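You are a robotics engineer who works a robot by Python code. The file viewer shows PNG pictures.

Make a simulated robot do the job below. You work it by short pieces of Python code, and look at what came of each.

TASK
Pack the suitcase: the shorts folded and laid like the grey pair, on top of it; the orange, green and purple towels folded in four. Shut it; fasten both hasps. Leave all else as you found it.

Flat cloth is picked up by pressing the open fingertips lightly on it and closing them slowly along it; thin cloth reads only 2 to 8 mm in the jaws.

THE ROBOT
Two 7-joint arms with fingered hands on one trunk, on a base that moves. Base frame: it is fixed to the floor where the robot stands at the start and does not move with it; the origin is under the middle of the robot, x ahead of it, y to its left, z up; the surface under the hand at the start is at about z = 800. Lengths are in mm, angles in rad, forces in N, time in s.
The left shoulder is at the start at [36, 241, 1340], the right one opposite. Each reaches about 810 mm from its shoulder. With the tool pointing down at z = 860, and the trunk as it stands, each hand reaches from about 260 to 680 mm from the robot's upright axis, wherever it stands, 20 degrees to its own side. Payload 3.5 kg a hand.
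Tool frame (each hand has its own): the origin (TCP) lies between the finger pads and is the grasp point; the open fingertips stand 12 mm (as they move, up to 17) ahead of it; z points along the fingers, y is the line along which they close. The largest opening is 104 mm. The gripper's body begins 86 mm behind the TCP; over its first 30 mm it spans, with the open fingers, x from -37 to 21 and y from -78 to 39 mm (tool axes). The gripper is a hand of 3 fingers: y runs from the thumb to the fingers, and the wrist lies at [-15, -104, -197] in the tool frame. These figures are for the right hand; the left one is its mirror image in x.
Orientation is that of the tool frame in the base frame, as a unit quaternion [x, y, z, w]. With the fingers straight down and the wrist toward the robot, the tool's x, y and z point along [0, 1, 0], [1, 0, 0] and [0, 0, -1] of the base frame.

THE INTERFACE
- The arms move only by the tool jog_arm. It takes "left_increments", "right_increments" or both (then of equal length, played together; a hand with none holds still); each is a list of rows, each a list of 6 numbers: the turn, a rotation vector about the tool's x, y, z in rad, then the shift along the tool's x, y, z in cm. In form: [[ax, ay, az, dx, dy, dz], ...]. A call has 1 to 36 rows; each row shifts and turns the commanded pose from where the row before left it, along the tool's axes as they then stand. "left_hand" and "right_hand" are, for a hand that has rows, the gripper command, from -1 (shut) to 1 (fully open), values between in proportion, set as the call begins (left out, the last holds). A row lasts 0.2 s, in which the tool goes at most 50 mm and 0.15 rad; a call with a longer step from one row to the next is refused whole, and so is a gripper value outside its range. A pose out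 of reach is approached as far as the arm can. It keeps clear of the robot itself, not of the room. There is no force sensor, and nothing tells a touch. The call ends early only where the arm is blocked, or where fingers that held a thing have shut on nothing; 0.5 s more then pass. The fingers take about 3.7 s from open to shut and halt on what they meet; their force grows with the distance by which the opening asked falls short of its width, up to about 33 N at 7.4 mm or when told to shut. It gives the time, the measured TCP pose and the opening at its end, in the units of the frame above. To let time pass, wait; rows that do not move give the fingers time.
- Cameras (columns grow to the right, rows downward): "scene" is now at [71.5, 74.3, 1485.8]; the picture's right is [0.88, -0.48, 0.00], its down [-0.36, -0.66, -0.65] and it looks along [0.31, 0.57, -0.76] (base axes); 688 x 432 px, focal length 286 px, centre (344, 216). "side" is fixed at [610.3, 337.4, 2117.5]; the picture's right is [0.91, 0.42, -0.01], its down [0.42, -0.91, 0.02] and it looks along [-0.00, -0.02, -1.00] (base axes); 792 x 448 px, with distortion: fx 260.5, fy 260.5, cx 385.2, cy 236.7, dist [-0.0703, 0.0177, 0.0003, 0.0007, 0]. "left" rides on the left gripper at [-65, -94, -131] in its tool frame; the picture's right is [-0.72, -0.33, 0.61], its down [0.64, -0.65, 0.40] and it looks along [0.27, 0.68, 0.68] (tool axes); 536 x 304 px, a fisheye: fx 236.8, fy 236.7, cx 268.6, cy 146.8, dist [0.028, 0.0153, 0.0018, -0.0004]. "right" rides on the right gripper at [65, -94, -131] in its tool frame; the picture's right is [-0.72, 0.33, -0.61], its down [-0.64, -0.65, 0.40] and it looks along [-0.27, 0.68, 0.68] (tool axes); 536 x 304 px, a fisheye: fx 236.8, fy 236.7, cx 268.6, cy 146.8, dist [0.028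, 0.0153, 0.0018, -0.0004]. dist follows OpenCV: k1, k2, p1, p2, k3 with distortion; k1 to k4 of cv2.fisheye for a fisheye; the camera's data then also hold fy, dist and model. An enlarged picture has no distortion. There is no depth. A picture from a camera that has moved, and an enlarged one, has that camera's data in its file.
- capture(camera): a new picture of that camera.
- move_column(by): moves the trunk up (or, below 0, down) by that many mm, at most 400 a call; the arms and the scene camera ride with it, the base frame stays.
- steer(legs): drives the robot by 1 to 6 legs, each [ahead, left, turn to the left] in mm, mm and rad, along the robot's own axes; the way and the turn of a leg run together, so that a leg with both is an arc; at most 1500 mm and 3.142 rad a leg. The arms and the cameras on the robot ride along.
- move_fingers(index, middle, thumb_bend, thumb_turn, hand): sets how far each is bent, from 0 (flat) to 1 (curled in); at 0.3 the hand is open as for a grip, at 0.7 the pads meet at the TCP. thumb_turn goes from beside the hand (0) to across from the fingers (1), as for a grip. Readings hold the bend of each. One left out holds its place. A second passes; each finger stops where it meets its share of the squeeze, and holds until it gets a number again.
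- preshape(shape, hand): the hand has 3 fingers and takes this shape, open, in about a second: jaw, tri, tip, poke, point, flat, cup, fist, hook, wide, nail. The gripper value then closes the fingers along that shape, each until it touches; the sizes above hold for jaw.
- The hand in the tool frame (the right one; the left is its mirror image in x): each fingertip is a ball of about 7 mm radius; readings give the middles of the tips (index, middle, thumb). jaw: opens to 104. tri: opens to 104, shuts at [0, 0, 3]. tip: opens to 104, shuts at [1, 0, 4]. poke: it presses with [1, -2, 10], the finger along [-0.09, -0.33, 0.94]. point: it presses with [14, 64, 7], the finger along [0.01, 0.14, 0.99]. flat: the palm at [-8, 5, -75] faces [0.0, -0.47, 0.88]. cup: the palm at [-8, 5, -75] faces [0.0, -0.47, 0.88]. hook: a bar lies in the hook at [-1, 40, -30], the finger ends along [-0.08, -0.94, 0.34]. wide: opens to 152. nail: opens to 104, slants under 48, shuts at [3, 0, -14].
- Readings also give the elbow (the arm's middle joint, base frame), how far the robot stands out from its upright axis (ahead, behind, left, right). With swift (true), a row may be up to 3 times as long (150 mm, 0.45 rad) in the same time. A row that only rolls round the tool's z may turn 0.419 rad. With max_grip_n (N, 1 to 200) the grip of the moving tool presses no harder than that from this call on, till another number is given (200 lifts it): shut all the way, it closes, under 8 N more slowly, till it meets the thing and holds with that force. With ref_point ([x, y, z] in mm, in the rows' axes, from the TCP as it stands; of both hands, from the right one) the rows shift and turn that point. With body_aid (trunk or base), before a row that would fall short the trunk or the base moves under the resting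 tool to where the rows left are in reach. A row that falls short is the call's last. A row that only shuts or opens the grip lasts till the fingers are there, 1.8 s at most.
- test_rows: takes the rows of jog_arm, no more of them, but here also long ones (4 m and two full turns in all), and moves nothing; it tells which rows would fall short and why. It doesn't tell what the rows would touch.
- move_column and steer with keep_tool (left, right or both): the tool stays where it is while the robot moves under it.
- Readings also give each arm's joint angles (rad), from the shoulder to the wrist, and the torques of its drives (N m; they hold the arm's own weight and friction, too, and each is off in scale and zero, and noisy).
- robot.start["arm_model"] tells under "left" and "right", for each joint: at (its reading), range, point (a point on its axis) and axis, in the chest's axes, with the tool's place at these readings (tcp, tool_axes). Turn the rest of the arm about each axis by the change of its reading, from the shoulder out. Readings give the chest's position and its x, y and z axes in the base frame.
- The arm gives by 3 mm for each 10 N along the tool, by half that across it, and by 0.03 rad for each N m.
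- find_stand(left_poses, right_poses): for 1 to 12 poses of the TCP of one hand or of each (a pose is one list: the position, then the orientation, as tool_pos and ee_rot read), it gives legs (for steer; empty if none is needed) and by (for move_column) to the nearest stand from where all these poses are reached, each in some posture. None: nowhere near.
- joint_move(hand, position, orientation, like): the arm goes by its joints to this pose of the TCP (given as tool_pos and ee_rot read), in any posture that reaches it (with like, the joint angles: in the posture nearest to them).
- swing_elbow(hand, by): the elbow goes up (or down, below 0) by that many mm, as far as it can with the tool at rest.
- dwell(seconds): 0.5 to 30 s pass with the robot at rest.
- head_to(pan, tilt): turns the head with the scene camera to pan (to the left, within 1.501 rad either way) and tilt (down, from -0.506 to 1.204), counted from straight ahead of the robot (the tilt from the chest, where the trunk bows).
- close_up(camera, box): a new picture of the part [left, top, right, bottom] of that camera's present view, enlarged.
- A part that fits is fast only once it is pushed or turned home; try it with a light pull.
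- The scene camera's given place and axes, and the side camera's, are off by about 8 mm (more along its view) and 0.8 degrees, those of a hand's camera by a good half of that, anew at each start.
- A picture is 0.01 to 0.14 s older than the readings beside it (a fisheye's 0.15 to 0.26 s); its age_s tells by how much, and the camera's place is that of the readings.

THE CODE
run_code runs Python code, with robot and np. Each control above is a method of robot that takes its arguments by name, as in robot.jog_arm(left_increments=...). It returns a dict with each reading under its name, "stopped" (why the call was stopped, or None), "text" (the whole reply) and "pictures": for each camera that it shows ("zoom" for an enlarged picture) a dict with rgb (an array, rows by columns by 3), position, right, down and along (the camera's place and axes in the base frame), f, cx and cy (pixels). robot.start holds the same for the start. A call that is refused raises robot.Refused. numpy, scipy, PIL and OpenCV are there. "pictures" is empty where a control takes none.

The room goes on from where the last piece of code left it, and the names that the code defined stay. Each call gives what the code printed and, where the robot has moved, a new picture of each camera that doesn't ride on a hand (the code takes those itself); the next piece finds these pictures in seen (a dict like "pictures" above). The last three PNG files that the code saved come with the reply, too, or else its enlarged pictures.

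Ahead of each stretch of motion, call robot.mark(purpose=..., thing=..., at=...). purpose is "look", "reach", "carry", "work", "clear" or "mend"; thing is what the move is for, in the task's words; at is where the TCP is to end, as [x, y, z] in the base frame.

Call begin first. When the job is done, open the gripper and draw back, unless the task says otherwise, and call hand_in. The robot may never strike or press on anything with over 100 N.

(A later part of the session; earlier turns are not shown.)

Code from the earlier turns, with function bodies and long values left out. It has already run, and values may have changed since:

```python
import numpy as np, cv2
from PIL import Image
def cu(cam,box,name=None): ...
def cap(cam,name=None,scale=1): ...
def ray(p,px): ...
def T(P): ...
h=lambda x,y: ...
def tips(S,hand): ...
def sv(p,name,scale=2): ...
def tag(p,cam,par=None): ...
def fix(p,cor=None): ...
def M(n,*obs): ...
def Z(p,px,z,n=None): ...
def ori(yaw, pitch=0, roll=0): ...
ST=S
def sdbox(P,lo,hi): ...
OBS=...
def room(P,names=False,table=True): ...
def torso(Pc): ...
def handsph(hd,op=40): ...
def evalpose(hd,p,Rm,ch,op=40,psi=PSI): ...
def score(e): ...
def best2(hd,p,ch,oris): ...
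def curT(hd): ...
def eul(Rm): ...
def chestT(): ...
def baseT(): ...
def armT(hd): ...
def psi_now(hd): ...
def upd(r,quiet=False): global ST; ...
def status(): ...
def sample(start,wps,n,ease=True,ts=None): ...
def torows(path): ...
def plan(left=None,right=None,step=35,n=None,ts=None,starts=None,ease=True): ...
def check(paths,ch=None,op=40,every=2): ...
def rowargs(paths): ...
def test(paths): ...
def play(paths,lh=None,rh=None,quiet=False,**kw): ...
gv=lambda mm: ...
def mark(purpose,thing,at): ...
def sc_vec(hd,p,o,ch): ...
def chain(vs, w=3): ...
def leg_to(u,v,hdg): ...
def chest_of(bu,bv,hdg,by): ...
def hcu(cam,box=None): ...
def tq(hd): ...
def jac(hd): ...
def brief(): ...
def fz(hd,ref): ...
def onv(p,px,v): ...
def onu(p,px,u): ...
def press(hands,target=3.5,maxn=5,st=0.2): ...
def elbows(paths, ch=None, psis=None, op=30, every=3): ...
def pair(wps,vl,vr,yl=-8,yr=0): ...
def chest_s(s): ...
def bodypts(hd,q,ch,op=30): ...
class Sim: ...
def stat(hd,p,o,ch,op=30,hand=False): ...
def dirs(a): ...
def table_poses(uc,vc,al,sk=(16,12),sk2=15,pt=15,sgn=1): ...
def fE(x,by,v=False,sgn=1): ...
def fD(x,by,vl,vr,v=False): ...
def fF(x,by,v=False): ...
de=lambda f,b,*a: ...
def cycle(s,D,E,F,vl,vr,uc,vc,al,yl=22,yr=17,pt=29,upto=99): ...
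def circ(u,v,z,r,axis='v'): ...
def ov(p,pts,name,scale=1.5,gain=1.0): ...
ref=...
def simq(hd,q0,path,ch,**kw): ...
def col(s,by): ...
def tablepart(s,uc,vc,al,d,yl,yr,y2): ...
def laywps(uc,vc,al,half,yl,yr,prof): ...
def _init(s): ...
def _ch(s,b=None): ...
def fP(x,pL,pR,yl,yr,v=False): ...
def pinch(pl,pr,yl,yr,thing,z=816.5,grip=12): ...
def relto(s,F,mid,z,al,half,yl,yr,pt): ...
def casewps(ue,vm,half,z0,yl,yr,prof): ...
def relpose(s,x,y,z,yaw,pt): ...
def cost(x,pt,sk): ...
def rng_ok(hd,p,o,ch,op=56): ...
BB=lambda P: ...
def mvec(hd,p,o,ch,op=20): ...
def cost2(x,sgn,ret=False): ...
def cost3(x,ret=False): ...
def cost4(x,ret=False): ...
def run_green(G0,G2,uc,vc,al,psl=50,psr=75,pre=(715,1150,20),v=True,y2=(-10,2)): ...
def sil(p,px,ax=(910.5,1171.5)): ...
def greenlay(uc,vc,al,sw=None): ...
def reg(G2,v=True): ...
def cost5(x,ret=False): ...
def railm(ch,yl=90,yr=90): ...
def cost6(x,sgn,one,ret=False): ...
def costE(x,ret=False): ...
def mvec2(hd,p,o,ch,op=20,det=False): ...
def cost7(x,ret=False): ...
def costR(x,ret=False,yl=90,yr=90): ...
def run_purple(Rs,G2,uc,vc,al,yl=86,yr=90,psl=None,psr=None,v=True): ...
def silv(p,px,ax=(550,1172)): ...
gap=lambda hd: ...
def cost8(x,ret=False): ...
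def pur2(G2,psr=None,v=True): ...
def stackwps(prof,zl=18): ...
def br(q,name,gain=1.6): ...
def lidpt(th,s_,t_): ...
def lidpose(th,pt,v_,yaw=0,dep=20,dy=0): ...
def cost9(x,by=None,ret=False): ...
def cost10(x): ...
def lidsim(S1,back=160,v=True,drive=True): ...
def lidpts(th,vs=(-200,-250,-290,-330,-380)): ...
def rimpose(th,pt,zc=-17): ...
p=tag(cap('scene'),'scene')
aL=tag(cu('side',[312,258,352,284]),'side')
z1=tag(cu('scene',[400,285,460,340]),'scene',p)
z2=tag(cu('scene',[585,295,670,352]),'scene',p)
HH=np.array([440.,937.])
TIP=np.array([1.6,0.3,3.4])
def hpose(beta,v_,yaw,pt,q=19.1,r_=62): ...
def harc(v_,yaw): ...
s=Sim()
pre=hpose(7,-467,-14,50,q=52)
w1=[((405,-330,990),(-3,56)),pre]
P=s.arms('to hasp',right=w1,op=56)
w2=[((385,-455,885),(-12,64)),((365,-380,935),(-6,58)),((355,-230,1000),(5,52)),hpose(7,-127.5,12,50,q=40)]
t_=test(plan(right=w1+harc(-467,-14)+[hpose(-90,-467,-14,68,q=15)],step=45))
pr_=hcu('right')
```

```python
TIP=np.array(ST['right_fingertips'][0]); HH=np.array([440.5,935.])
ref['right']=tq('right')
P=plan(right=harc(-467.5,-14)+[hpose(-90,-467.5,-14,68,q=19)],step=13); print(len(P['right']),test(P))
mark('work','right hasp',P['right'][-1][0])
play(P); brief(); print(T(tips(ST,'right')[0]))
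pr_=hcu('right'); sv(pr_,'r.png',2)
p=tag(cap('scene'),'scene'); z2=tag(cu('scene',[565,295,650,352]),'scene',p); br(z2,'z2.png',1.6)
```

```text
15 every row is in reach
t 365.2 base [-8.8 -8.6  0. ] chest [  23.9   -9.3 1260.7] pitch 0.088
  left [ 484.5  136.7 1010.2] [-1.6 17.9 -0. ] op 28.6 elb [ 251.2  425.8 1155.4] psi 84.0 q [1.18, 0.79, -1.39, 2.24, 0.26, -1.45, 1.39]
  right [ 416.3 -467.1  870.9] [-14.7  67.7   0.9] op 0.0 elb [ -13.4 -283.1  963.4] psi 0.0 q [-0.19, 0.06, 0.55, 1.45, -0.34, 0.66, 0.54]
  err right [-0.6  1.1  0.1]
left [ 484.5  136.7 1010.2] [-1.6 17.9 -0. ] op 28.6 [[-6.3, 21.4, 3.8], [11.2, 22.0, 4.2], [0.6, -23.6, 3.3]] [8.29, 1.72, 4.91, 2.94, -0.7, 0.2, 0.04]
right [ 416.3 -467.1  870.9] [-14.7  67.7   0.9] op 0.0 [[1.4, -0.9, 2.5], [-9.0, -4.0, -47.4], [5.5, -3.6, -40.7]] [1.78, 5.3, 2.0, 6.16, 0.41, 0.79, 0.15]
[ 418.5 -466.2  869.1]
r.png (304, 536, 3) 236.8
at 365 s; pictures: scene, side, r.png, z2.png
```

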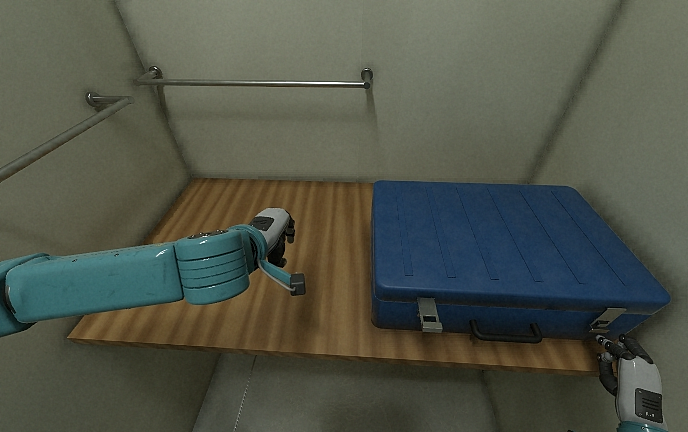

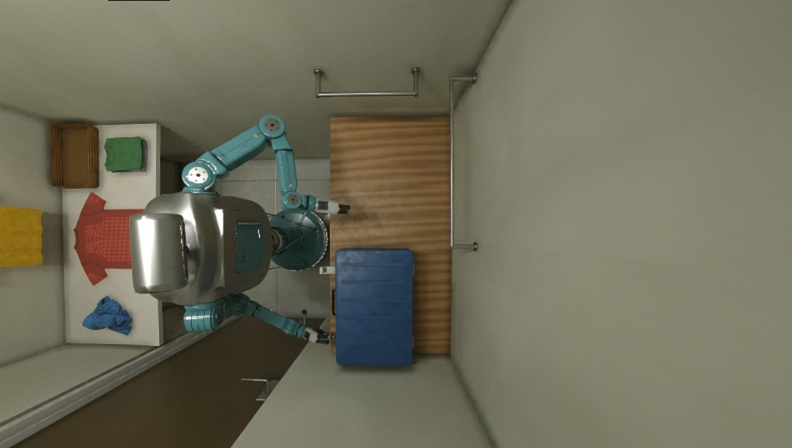

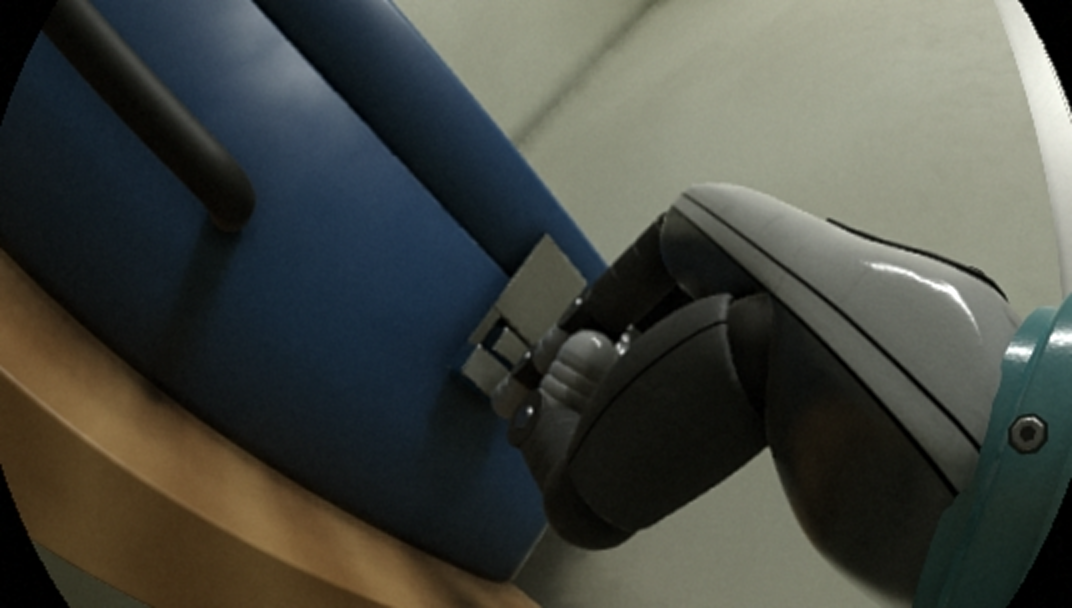

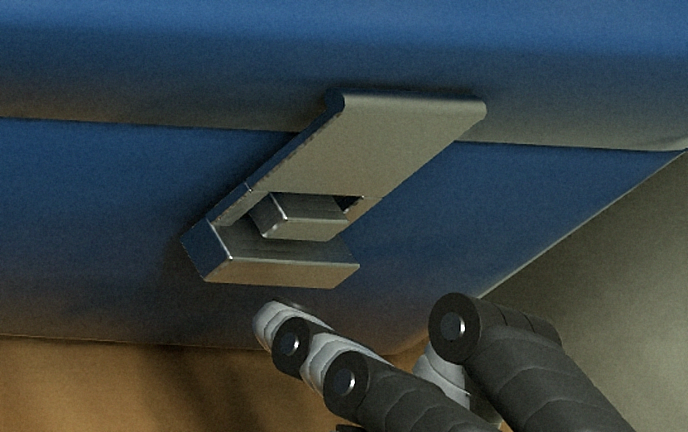

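```python
print('blk top outer L',onv(z2,(229,258),-452.5),'blk bottom outer L',onv(z2,(205,281),-452.5),'blk bottom inner L',onv(z2,(180,238),-452.5),'hinge',onv(z2,(334,101),-452),'win top',onv(z2,(250,190),-452.5))
M('blk bottom outer L',(z2,(205,281)),(pr_,h(459,371))); M('plate top L',(z2,(343,98)),(pr_,h(548,234)))
TIP=np.array(ST['right_fingertips'][0]); ref['right']=tq('right')
Rm=curT('right')[1]; tgt=np.array([426.5,-467.5,875.5])-Rm@TIP
play(plan(right=[(tgt+[-6,0,0],Rm),(tgt,Rm)],n=4,ease=False),quiet=True); brief(); print(T(tips(ST,'right')[0]))
J=jac('right'); w=np.array([1/.25,1/.5,1/.2,1/.15,1/.07,1/.05,1/.04]); d_=tq('right')-ref['right']; print('force est',np.linalg.lstsq(J[:,:3]*w[:,None],d_*w,rcond=None)[0])
z3=tag(cu('scene',[565,295,650,352]),'scene',tag(cap('scene'),'scene')); br(z3,'z2.png',1.6)
```

```text
blk top outer L [ 430.5 -452.5  879.8] blk bottom outer L [ 430.  -452.5  868.5] blk bottom inner L [ 441.5 -452.5  868.6] hinge [ 441.8 -452.   935.9] win top [ 439.3 -452.5  897.8]
blk bottom outer L [ 431.6 -451.1  866.8] [2.6, 2.6]
plate top L [ 442.3 -452.1  937.3] [1.1, 1.1]
left [ 483.7  136.6 1010.5] [-1.6 17.9 -0. ] op 28.6 [[-6.3, 21.4, 3.8], [11.2, 22.0, 4.2], [0.6, -23.6, 3.3]] [8.24, 1.48, 4.95, 2.87, -0.68, 0.13, 0.01]
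right [ 420.5 -469.7  877.8] [-14.8  67.6   0.8] op 0.0 [[2.7, -2.1, 2.2], [-9.0, -4.0, -47.4], [6.7, -4.2, -40.9]] [4.24, 5.13, -0.09, 5.74, -0.16, 0.51, 0.11]
[ 422.3 -467.3  875. ]
force est [ 8.3  1.1 -2.5]
at 367 s; pictures: scene, side, z2.png
```

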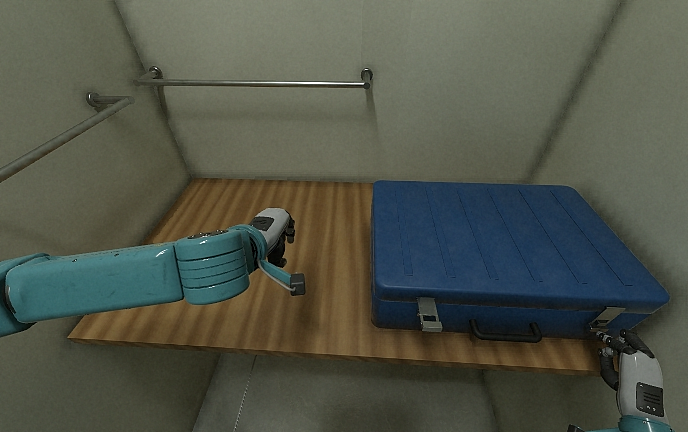

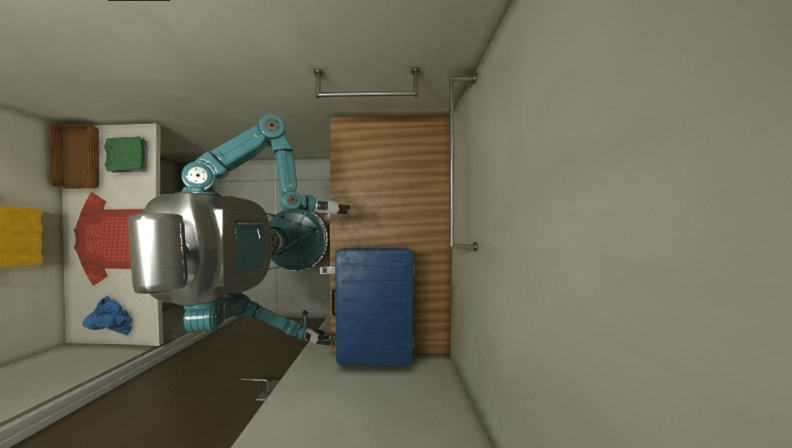

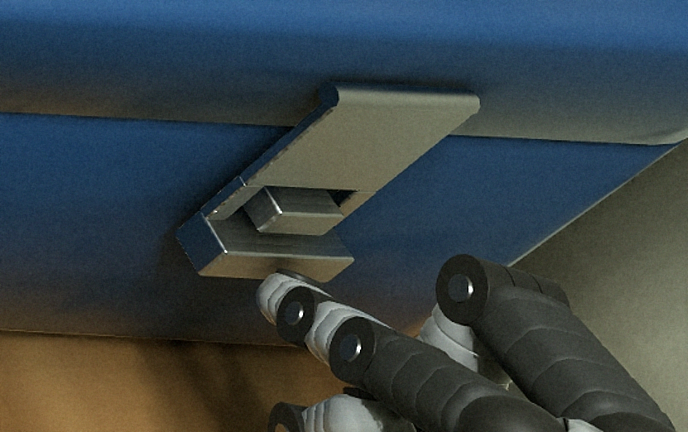

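```python
OBS['case']=([443,-560,800],[795,-34,962]); 
TIP=np.array([-1.5,-0.8,2.6]); HH=np.array([440.5,936.5])
for yaw in (-35,-48):
    s=Sim()
    pre=hpose(7,-127.5,yaw,50,q=52)
    P=s.arms('to hasp',left=[((425,0,1012),(yaw*.6,38)),pre],right=[((395,-460,880),(-13,66)),((350,-420,900),(-8,62))],op=28)
    s.arms('arc',left=harc(-127.5,yaw)+[hpose(-90,-127.5,yaw,68,q=14.5)],op=0)
    print(test(P),'|',test(plan(left=[((425,0,1012),(yaw*.6,38)),pre]+harc(-127.5,yaw)+[hpose(-90,-127.5,yaw,68,q=14.5)],step=45)))
```

```text
to hasp:
   left  arm 142 prail[3]@0 | hand 60 case[8]@7 | self 29 | jm 0.19 j4 | end [ 385. -126.  998.] [-35.  50.   0.] psi 84
   right arm 96 wallR[3]@9 | hand 13 cF[5]@0 | self 100 | jm -0.09 j7 | end [ 350. -420.  900.] [-8. 62.  0.] psi 56 | arms apart 236
arc:
   left  arm 93 table[6]@5 | hand 10 cF[5]@5 | self 24 | jm 0.47 j4 | end [ 425. -125.  876.] [-35.  68.   0.] psi 92
   right arm 97 wallR[3]@0 | hand 87 cF[5]@0 | self 133 | jm 0.24 j7 | end [ 350. -420.  900.] [-8. 62.  0.] psi 56 | arms apart 203
every row is in reach | every row is in reach
to hasp:
   left  arm 142 prail[3]@0 | hand 59 case[8]@7 | self 59 | jm 0.18 j4 | end [ 385. -126.  998.] [-48.  50.   0.] psi 80
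   right arm 96 wallR[3]@9 | hand 13 cF[5]@0 | self 100 | jm -0.09 j7 | end [ 350. -420.  900.] [-8. 62.  0.] psi 56 | arms apart 272
arc:
   left  arm 60 table[6]@5 | hand 7 cF[5]@5 | self 58 | jm 0.41 j7 | end [ 426. -125.  876.] [-48.  68.   0.] psi 92
   right arm 97 wallR[3]@0 | hand 87 cF[5]@0 | self 133 | jm 0.24 j7 | end [ 350. -420.  900.] [-8. 62.  0.] psi 56 | arms apart 243
every row is in reach | every row is in reach
at 367 s; pictures: scene, side
```

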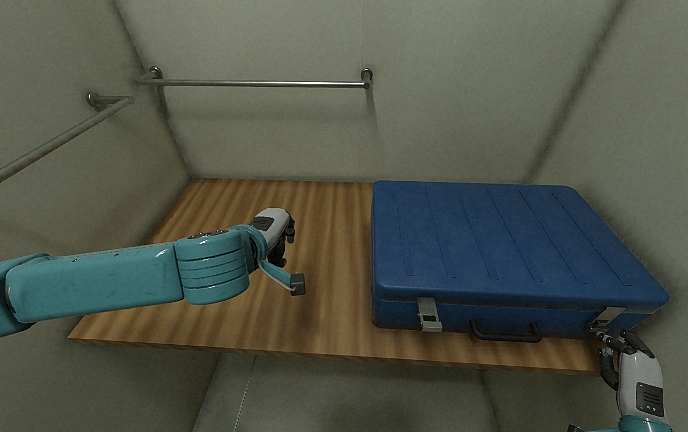

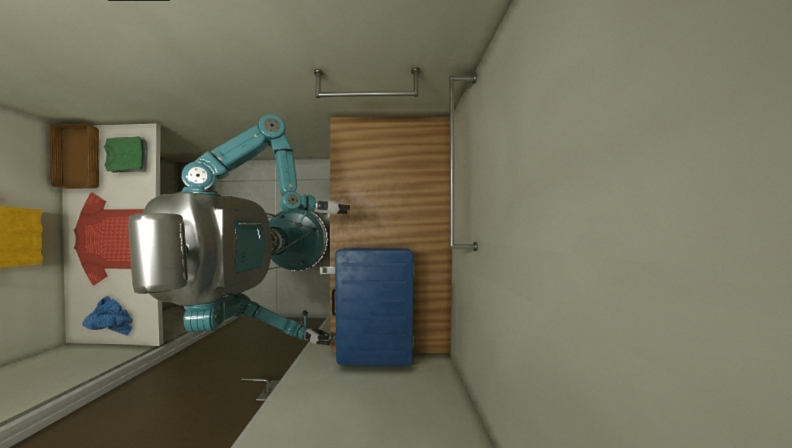

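```python
pR,RR=curT('right')
for nm,px,xt in (('middle PIP',(460,288),-3),('index DIP',(294,314),9),('index PIP',(349,349),12)):
    o,d=ray(fix(z3),px); o=RR.T@(T(o)-pR); d=RR.T@T(d); print(nm,(o+d*(xt-o[0])/d[0]).round(1))
for yaw,pt in ((-14,68),(-35,68),(-35,76),(-30,76)):
    k=np.array([11,12,-16.]); sg=-1 if yaw==-14 else 1; k[0]*=sg
    print(yaw,pt,(ori(yaw,pt)@(k-np.array([0,0,2.5]))).round(1))
```

```text
middle PIP [ -3.   31.7 -29.8]
index DIP [ 9.   0.5 -8.7]
index PIP [ 12.    9.8 -32.2]
-14 68 [-14.9  -7.6  18.1]
-35 68 [-4.1 16.3 18.1]
-35 76 [-6.  17.6 16.1]
-30 76 [-7.5 17.  16.1]
at 367 s; pictures: none, as the robot has not moved
```

```python
YW=-35
pre=hpose(7,-127.5,YW,50,q=52)
P=plan(left=[((425,0,1012),(YW*.6,38)),pre],right=[((395,-462,882),(-13,66)),((345,-430,905),(-9,62))])
t_=test(P); print(t_); assert 'every row' in t_
mark('reach','left hasp',hpose(7,-127.5,YW,50)[0])
play(P,max_grip_n=40)
upd(robot.preshape(shape='poke',hand='left'),True); brief()
pl_=hcu('left'); ov(pl_,BB([[373.8,v_,957] for v_ in (-112,-143)]+[[385,v_,956] for v_ in (-112,-143)]+[[440.5,v_,936.5] for v_ in (-112,-143)]+[[433,v_,895] for v_ in (-120,-134)]),'l.png',2,1.5)
aL=tag(cu('side',[300,250,360,290]),'side'); br(aL,'s1.png',1.4)
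```

```text
every row is in reach
t 369.3 base [-8.8 -8.6  0. ] chest [  24.    -9.1 1260.4] pitch 0.088
  left [ 385.5 -125.7  997.9] [-35.2  50.1   0. ] op 28.6 elb [ 266.1  287.5 1061. ] psi 84.0 q [0.95, 0.28, -1.75, 2.05, -0.71, -1.21, 1.54]
  right [ 348.4 -429.1  903.5] [-8.8 62.1 -0.4] op 0.0 elb [-105.  -281.1  997.1] psi 12.000000000000002 q [-0.52, 0.06, 0.5, 1.84, -0.35, 0.51, 0.66]
  err left [ 0.6 -0.3 -0.1]
  err right [ 3.4  0.9 -1.5]
left [ 385.5 -125.6  998. ] [-35.2  50.1   0. ] op 0.0 [[-2.3, 5.8, 4.8], [9.1, -4.4, -44.0], [-12.4, 0.6, -36.8]] [7.11, -2.46, 4.15, 4.9, -0.74, -0.02, 0.01]
right [ 348.5 -429.4  903.4] [-8.8 62.1 -0.4] op 0.0 [[3.1, -0.1, 2.2], [-9.0, -4.0, -47.4], [6.0, -3.0, -40.8]] [-2.05, 4.0, 2.89, 6.28, 0.35, 0.8, 0.15]
at 371 s; pictures: scene, side, l.png, s1.png
```

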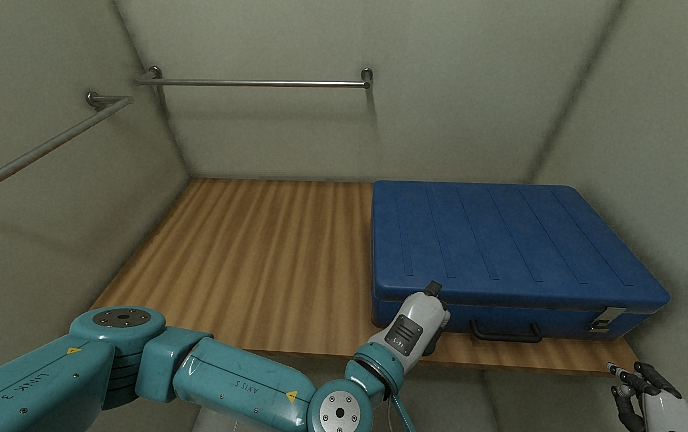

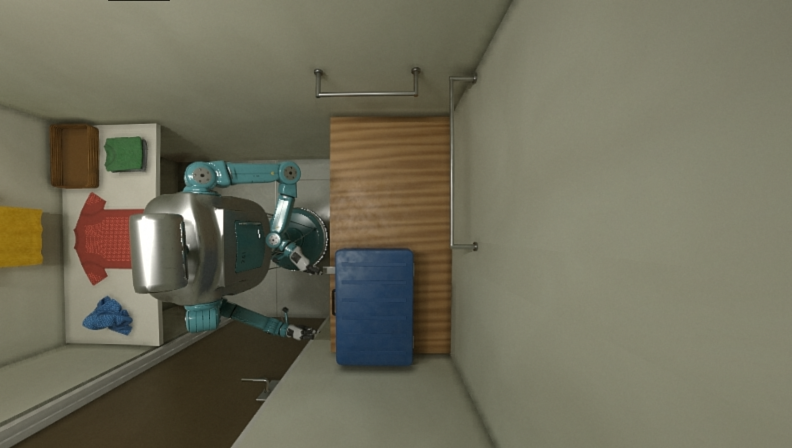

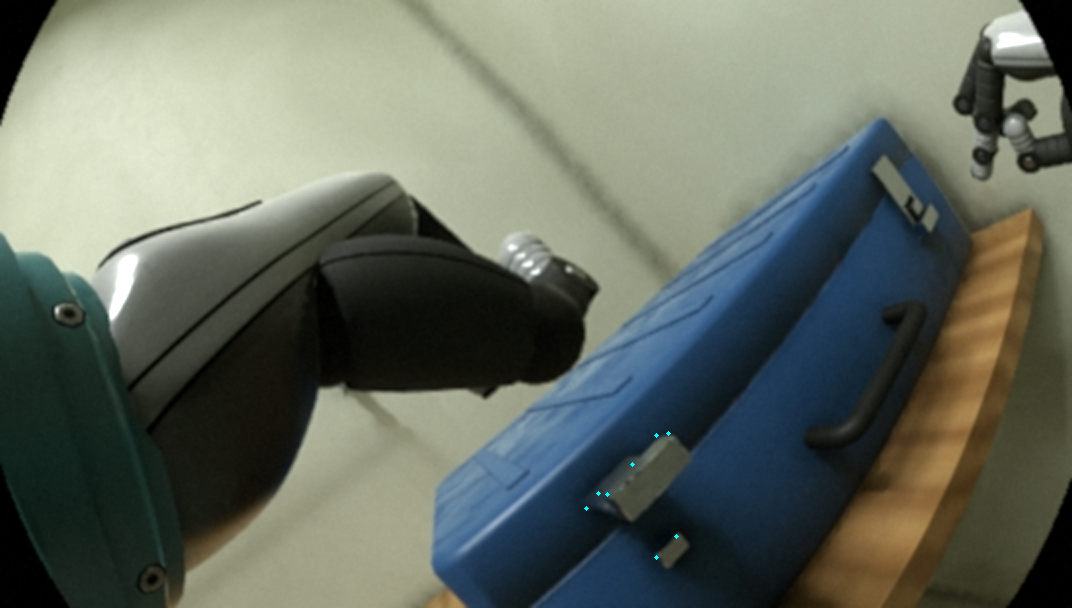

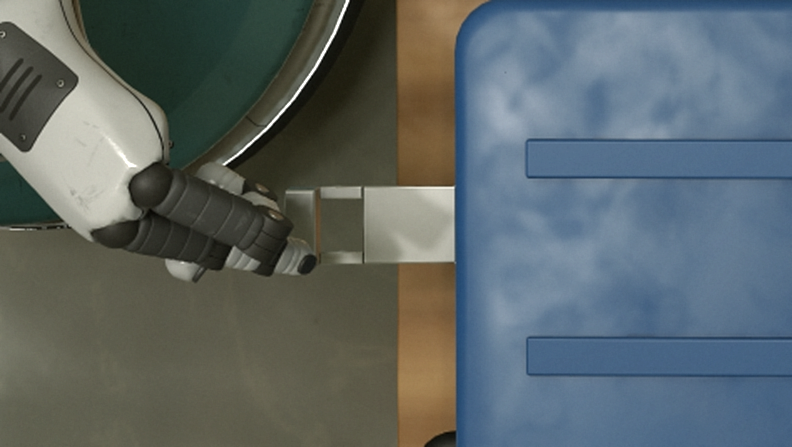

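```python
TIP=np.array([-2,0.3,2.7]); HH=np.array([440.5,936.5]); ref['left']=tq('left')
W=[hpose(b,-127,YW,pt) for b,pt in ((7,50),(-10,53),(-30,58),(-50,63),(-68,68),(-82,71))]+[hpose(-90,-127,YW,72,q=15,r_=61)]
P=plan(left=W,step=13); t_=test(P); print(len(P['left']),t_); assert 'every row' in t_
mark('work','left hasp',P['left'][-1][0])
play(P); brief(); print(T(tips(ST,'left')[0]))
pl_=hcu('left'); sv(pl_,'l.png',2)
pr_=hcu('right'); sv(pr_,'r.png',2)
p=tag(cap('scene'),'scene'); z1=tag(cu('scene',[390,285,460,345]),'scene',p); br(z1,'z.png',1.6)
```

```text
15 every row is in reach
t 374.4 base [-8.9 -8.6  0. ] chest [  23.3   -9.4 1260.1] pitch 0.088
  left [ 421.3 -124.4  876.5] [-34.6  71.9  -0.6] op 0.0 elb [ 218.4  231.9 1011.5] psi 92.0 q [0.74, 0.09, -1.91, 1.16, -1.52, -1.26, 2.4]
  right [ 348.1 -429.4  904.1] [-8.8 62.1 -0.4] op 0.0 elb [-106.2 -281.4  996.9] psi 12.000000000000002 q [-0.52, 0.06, 0.5, 1.84, -0.35, 0.5, 0.66]
  err left [-3.2 -0.5  0.5]
left [ 421.3 -124.4  876.5] [-34.6  71.9  -0.6] op 0.0 [[-1.7, -2.1, 2.3], [8.5, -4.1, -47.2], [-6.7, -3.2, -41.5]] [7.69, -0.89, 4.55, 2.06, 0.47, -0.87, -0.11]
right [ 348.1 -429.4  904.1] [-8.8 62.1 -0.4] op 0.0 [[3.1, -0.1, 2.2], [-9.0, -4.0, -47.4], [6.0, -3.0, -40.8]] [-1.33, 4.14, 3.14, 6.0, 0.34, 0.77, 0.12]
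[ 421.6 -126.7  873.8]
l.png (304, 536, 3) 236.8
r.png (304, 536, 3) 236.8
at 374 s; pictures: scene, side, l.png, r.png, z.png
```

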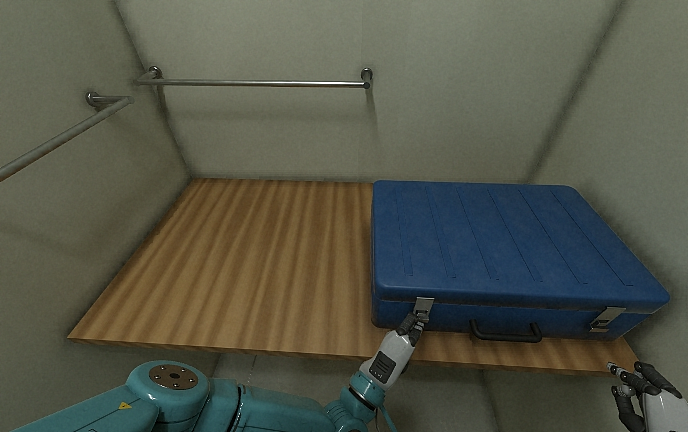

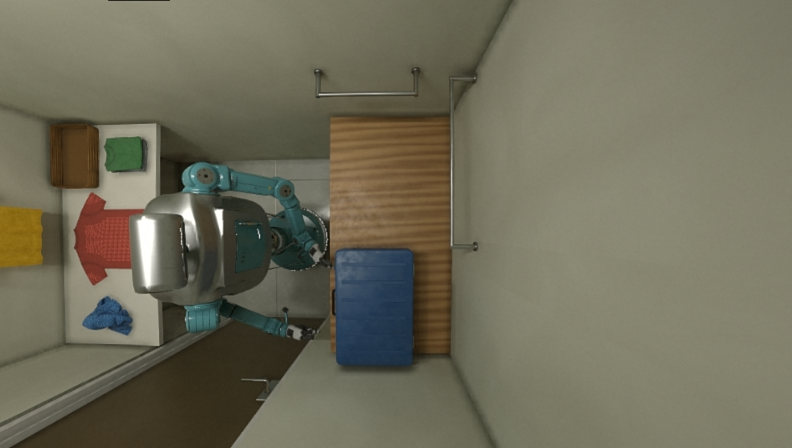

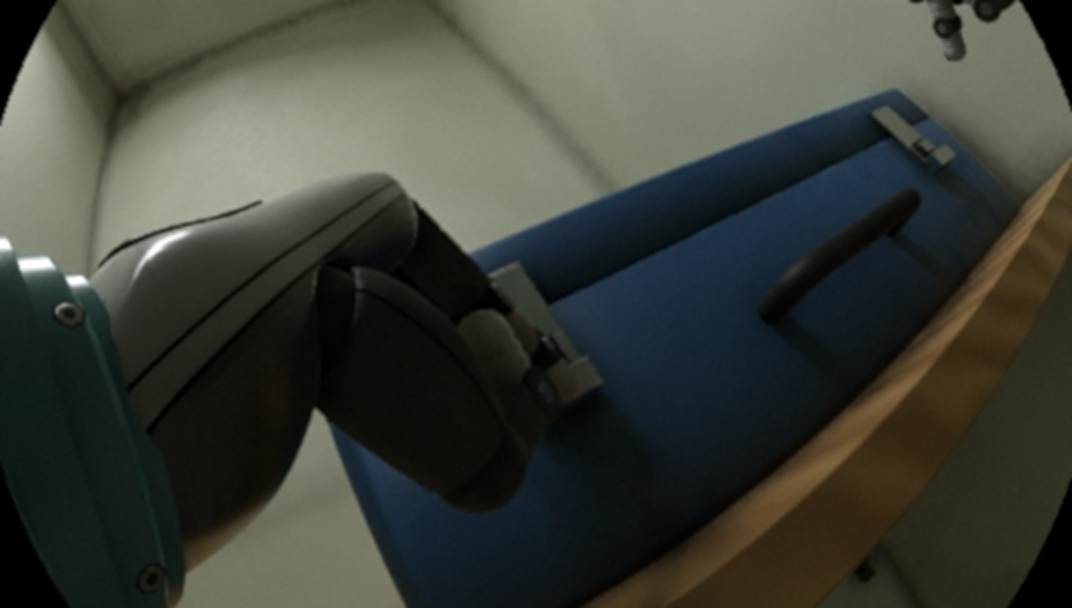

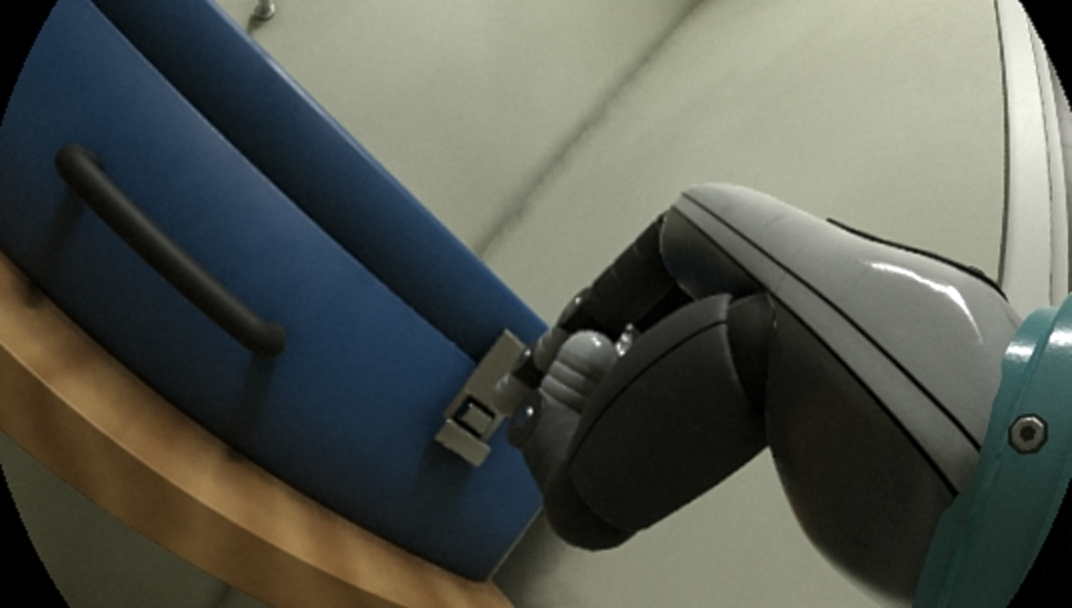

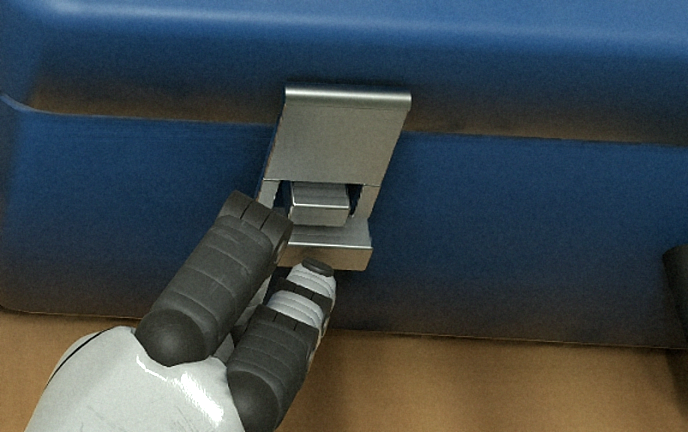

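```python
P=plan(left=[((395,-112,882),(YW,69)),((345,-30,925),(-36,58))])
s=Sim(); s.arms('back',paths=P,op=0); t_=test(P); print(t_); assert 'every row' in t_
mark('clear','suitcase',P['left'][-1][0])
play(P,quiet=True)
upd(robot.preshape(shape='jaw',hand='left'),True); upd(robot.preshape(shape='jaw',hand='right')); brief()
p=tag(cap('scene'),'scene'); z=tag(cu('scene',[360,170,680,380]),'scene',p); br(z,'z.png',1.4)
z1=tag(cu('scene',[395,285,455,340]),'scene',p); br(z1,'z1.png',1.6)
pl_=hcu('left'); sv(pl_,'l.png',2)
```

```text
back:
   left  arm 90 table[6]@0 | hand 14 cF[5]@0 | self -2 | jm 0.49 j2 | end [345. -30. 925.] [-36.  58.   0.] psi 92
   right arm 122 wallR[6]@0 | hand 90 case[5]@0 | self 49 | jm 0.46 j2 | end [ 348. -430.  904.] [-9. 62. -1.] psi 12 | arms apart 219
every row is in reach
t 377.9 base [-8.8 -8.6  0. ] chest [  24.    -9.3 1259.7] pitch 0.089
  left [347.4 -29.7 924.6] [-35.8  57.9   0.2] op 97.9 elb [ 212.6  368.4 1047.3] psi 92.0 q [0.81, 0.56, -1.95, 2.0, -1.28, -1.2, 1.93]
  right [ 348.7 -429.3  904. ] [-8.8 62.1 -0.4] op 93.4 elb [-105.7 -281.3  996.6] psi 12.000000000000002 q [-0.52, 0.06, 0.5, 1.84, -0.35, 0.5, 0.66]
left [347.4 -29.7 924.6] [-35.8  57.9   0.2] op 97.9 [[-6.2, 55.2, 4.6], [10.7, 59.0, 3.6], [-0.1, -59.2, 2.1]] [5.8, 0.21, 3.06, 5.29, -0.77, -0.27, 0.03]
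right [ 348.7 -429.3  904. ] [-8.8 62.1 -0.4] op 93.4 [[4.6, 54.6, 4.5], [-9.8, 51.7, 4.1], [0.4, -55.1, 3.5]] [-1.84, 3.91, 3.04, 6.1, 0.33, 0.87, 0.11]
l.png (304, 536, 3) 236.8
at 380 s; pictures: scene, side, z.png, z1.png, l.png
```

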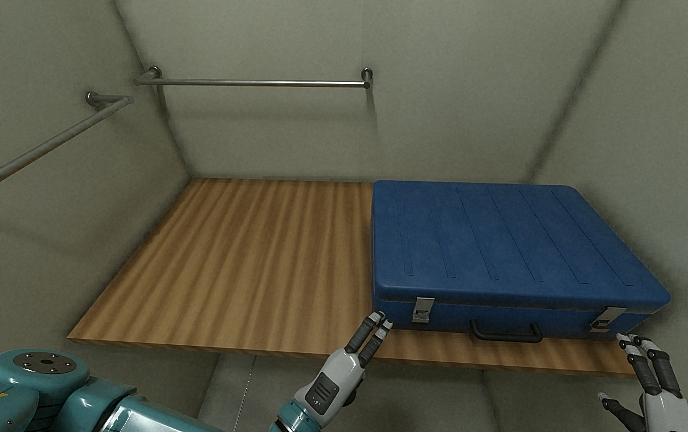

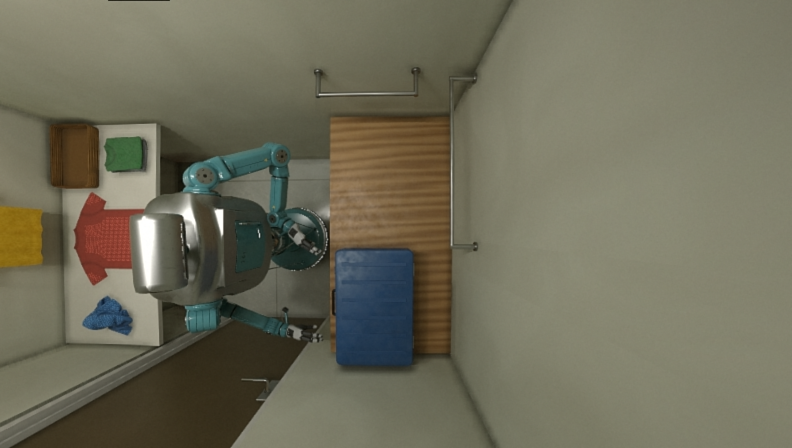

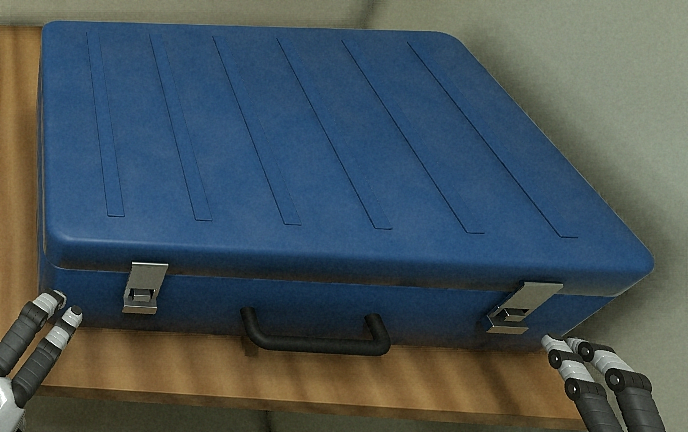

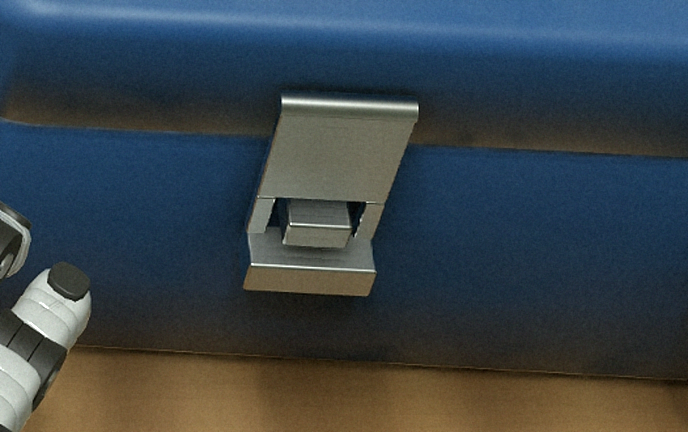

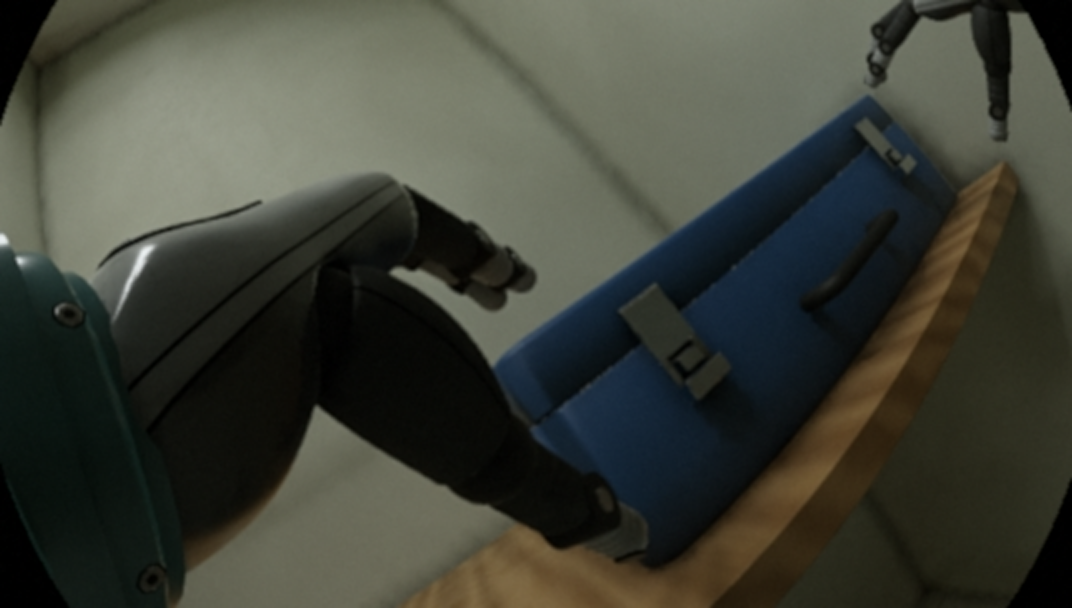

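```python
sd=tag(cap('side'),'side')
for zz in (700,800,900,1000): print(zz,Z(sd,(162,300),zz).round())
print(ST['stands out'])
s0=robot.start['pictures']['side']['rgb']
Image.fromarray(np.vstack([s0[40:448,0:560],sd['rgb'][40:448,0:560]])).save('cmp.png')
```

```text
700 [-643. -353.  700.]
800 [-548. -324.  800.]
900 [-454. -295.  900.]
1000 [-359. -267. 1000.]
[400.0, 240.0, 450.0, 460.0]
at 382 s; pictures: cmp.png
```

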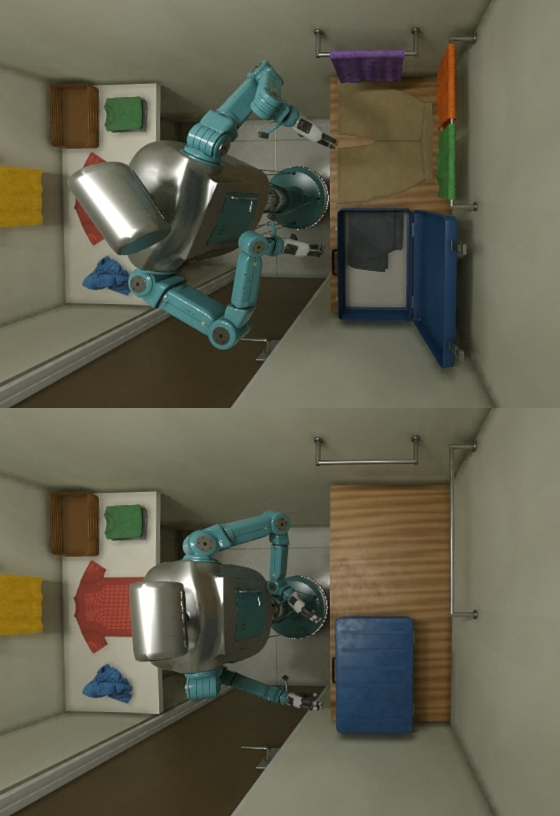

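```python
mark('clear','suitcase',curT('left')[0]-[70,0,0])
upd(robot.steer(legs=[[-70,0,0]]))
p=tag(cap('scene'),'scene'); z=tag(cu('scene',[360,160,660,350]),'scene',p); br(z,'z.png',1.4)
```

```text
t 383.3 base [-74.6  -9.1   0.2] chest [ -45.9   -9.4 1259.7] pitch 0.088
  left [277.6 -30.  924.9] [-35.7  57.9   0.3] op 97.9 elb [ 142.8  368.3 1047.4] psi 92.0 q [0.81, 0.56, -1.95, 2.0, -1.28, -1.2, 1.93]
  right [ 278.9 -429.5  904.2] [-8.8 62.1 -0.4] op 96.3 elb [-175.4 -281.3  996.6] psi 12.000000000000002 q [-0.52, 0.06, 0.5, 1.84, -0.35, 0.5, 0.66]
at 384 s; pictures: scene, side, z.png
```

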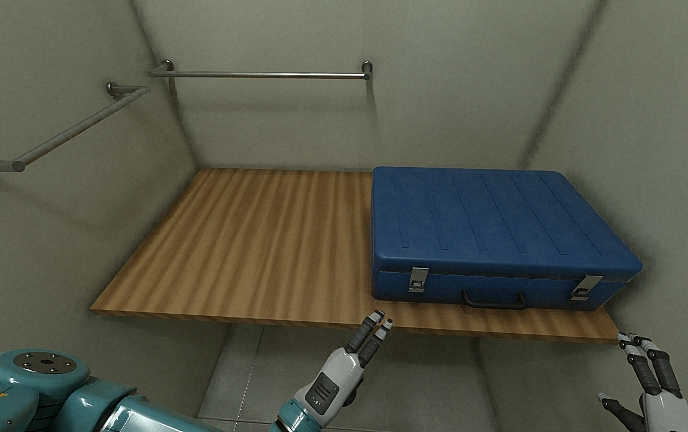

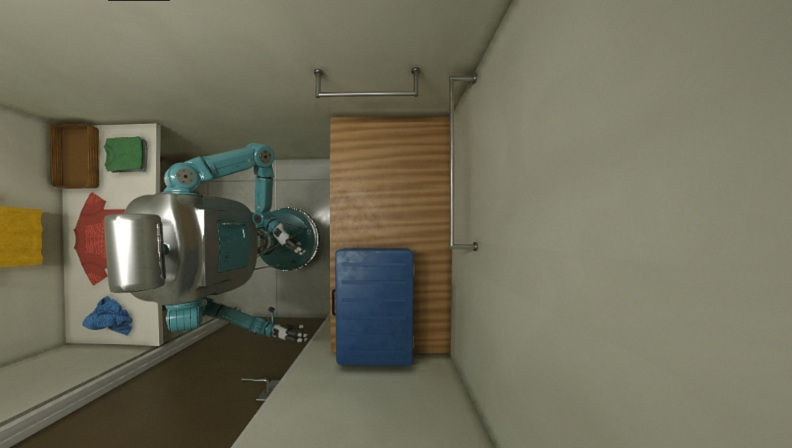

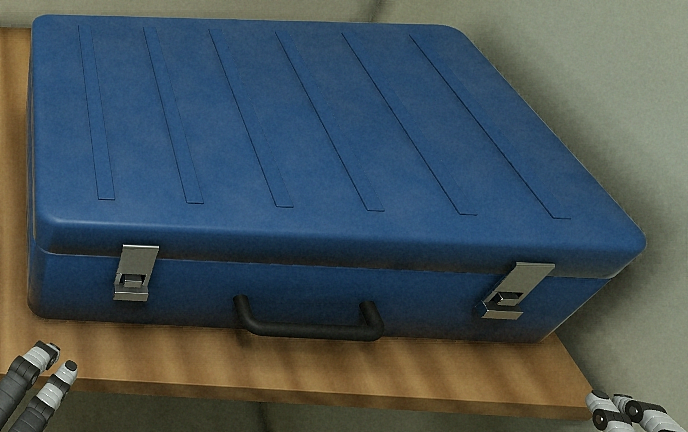

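Request:
hand_in()

```text
Handed in.
```

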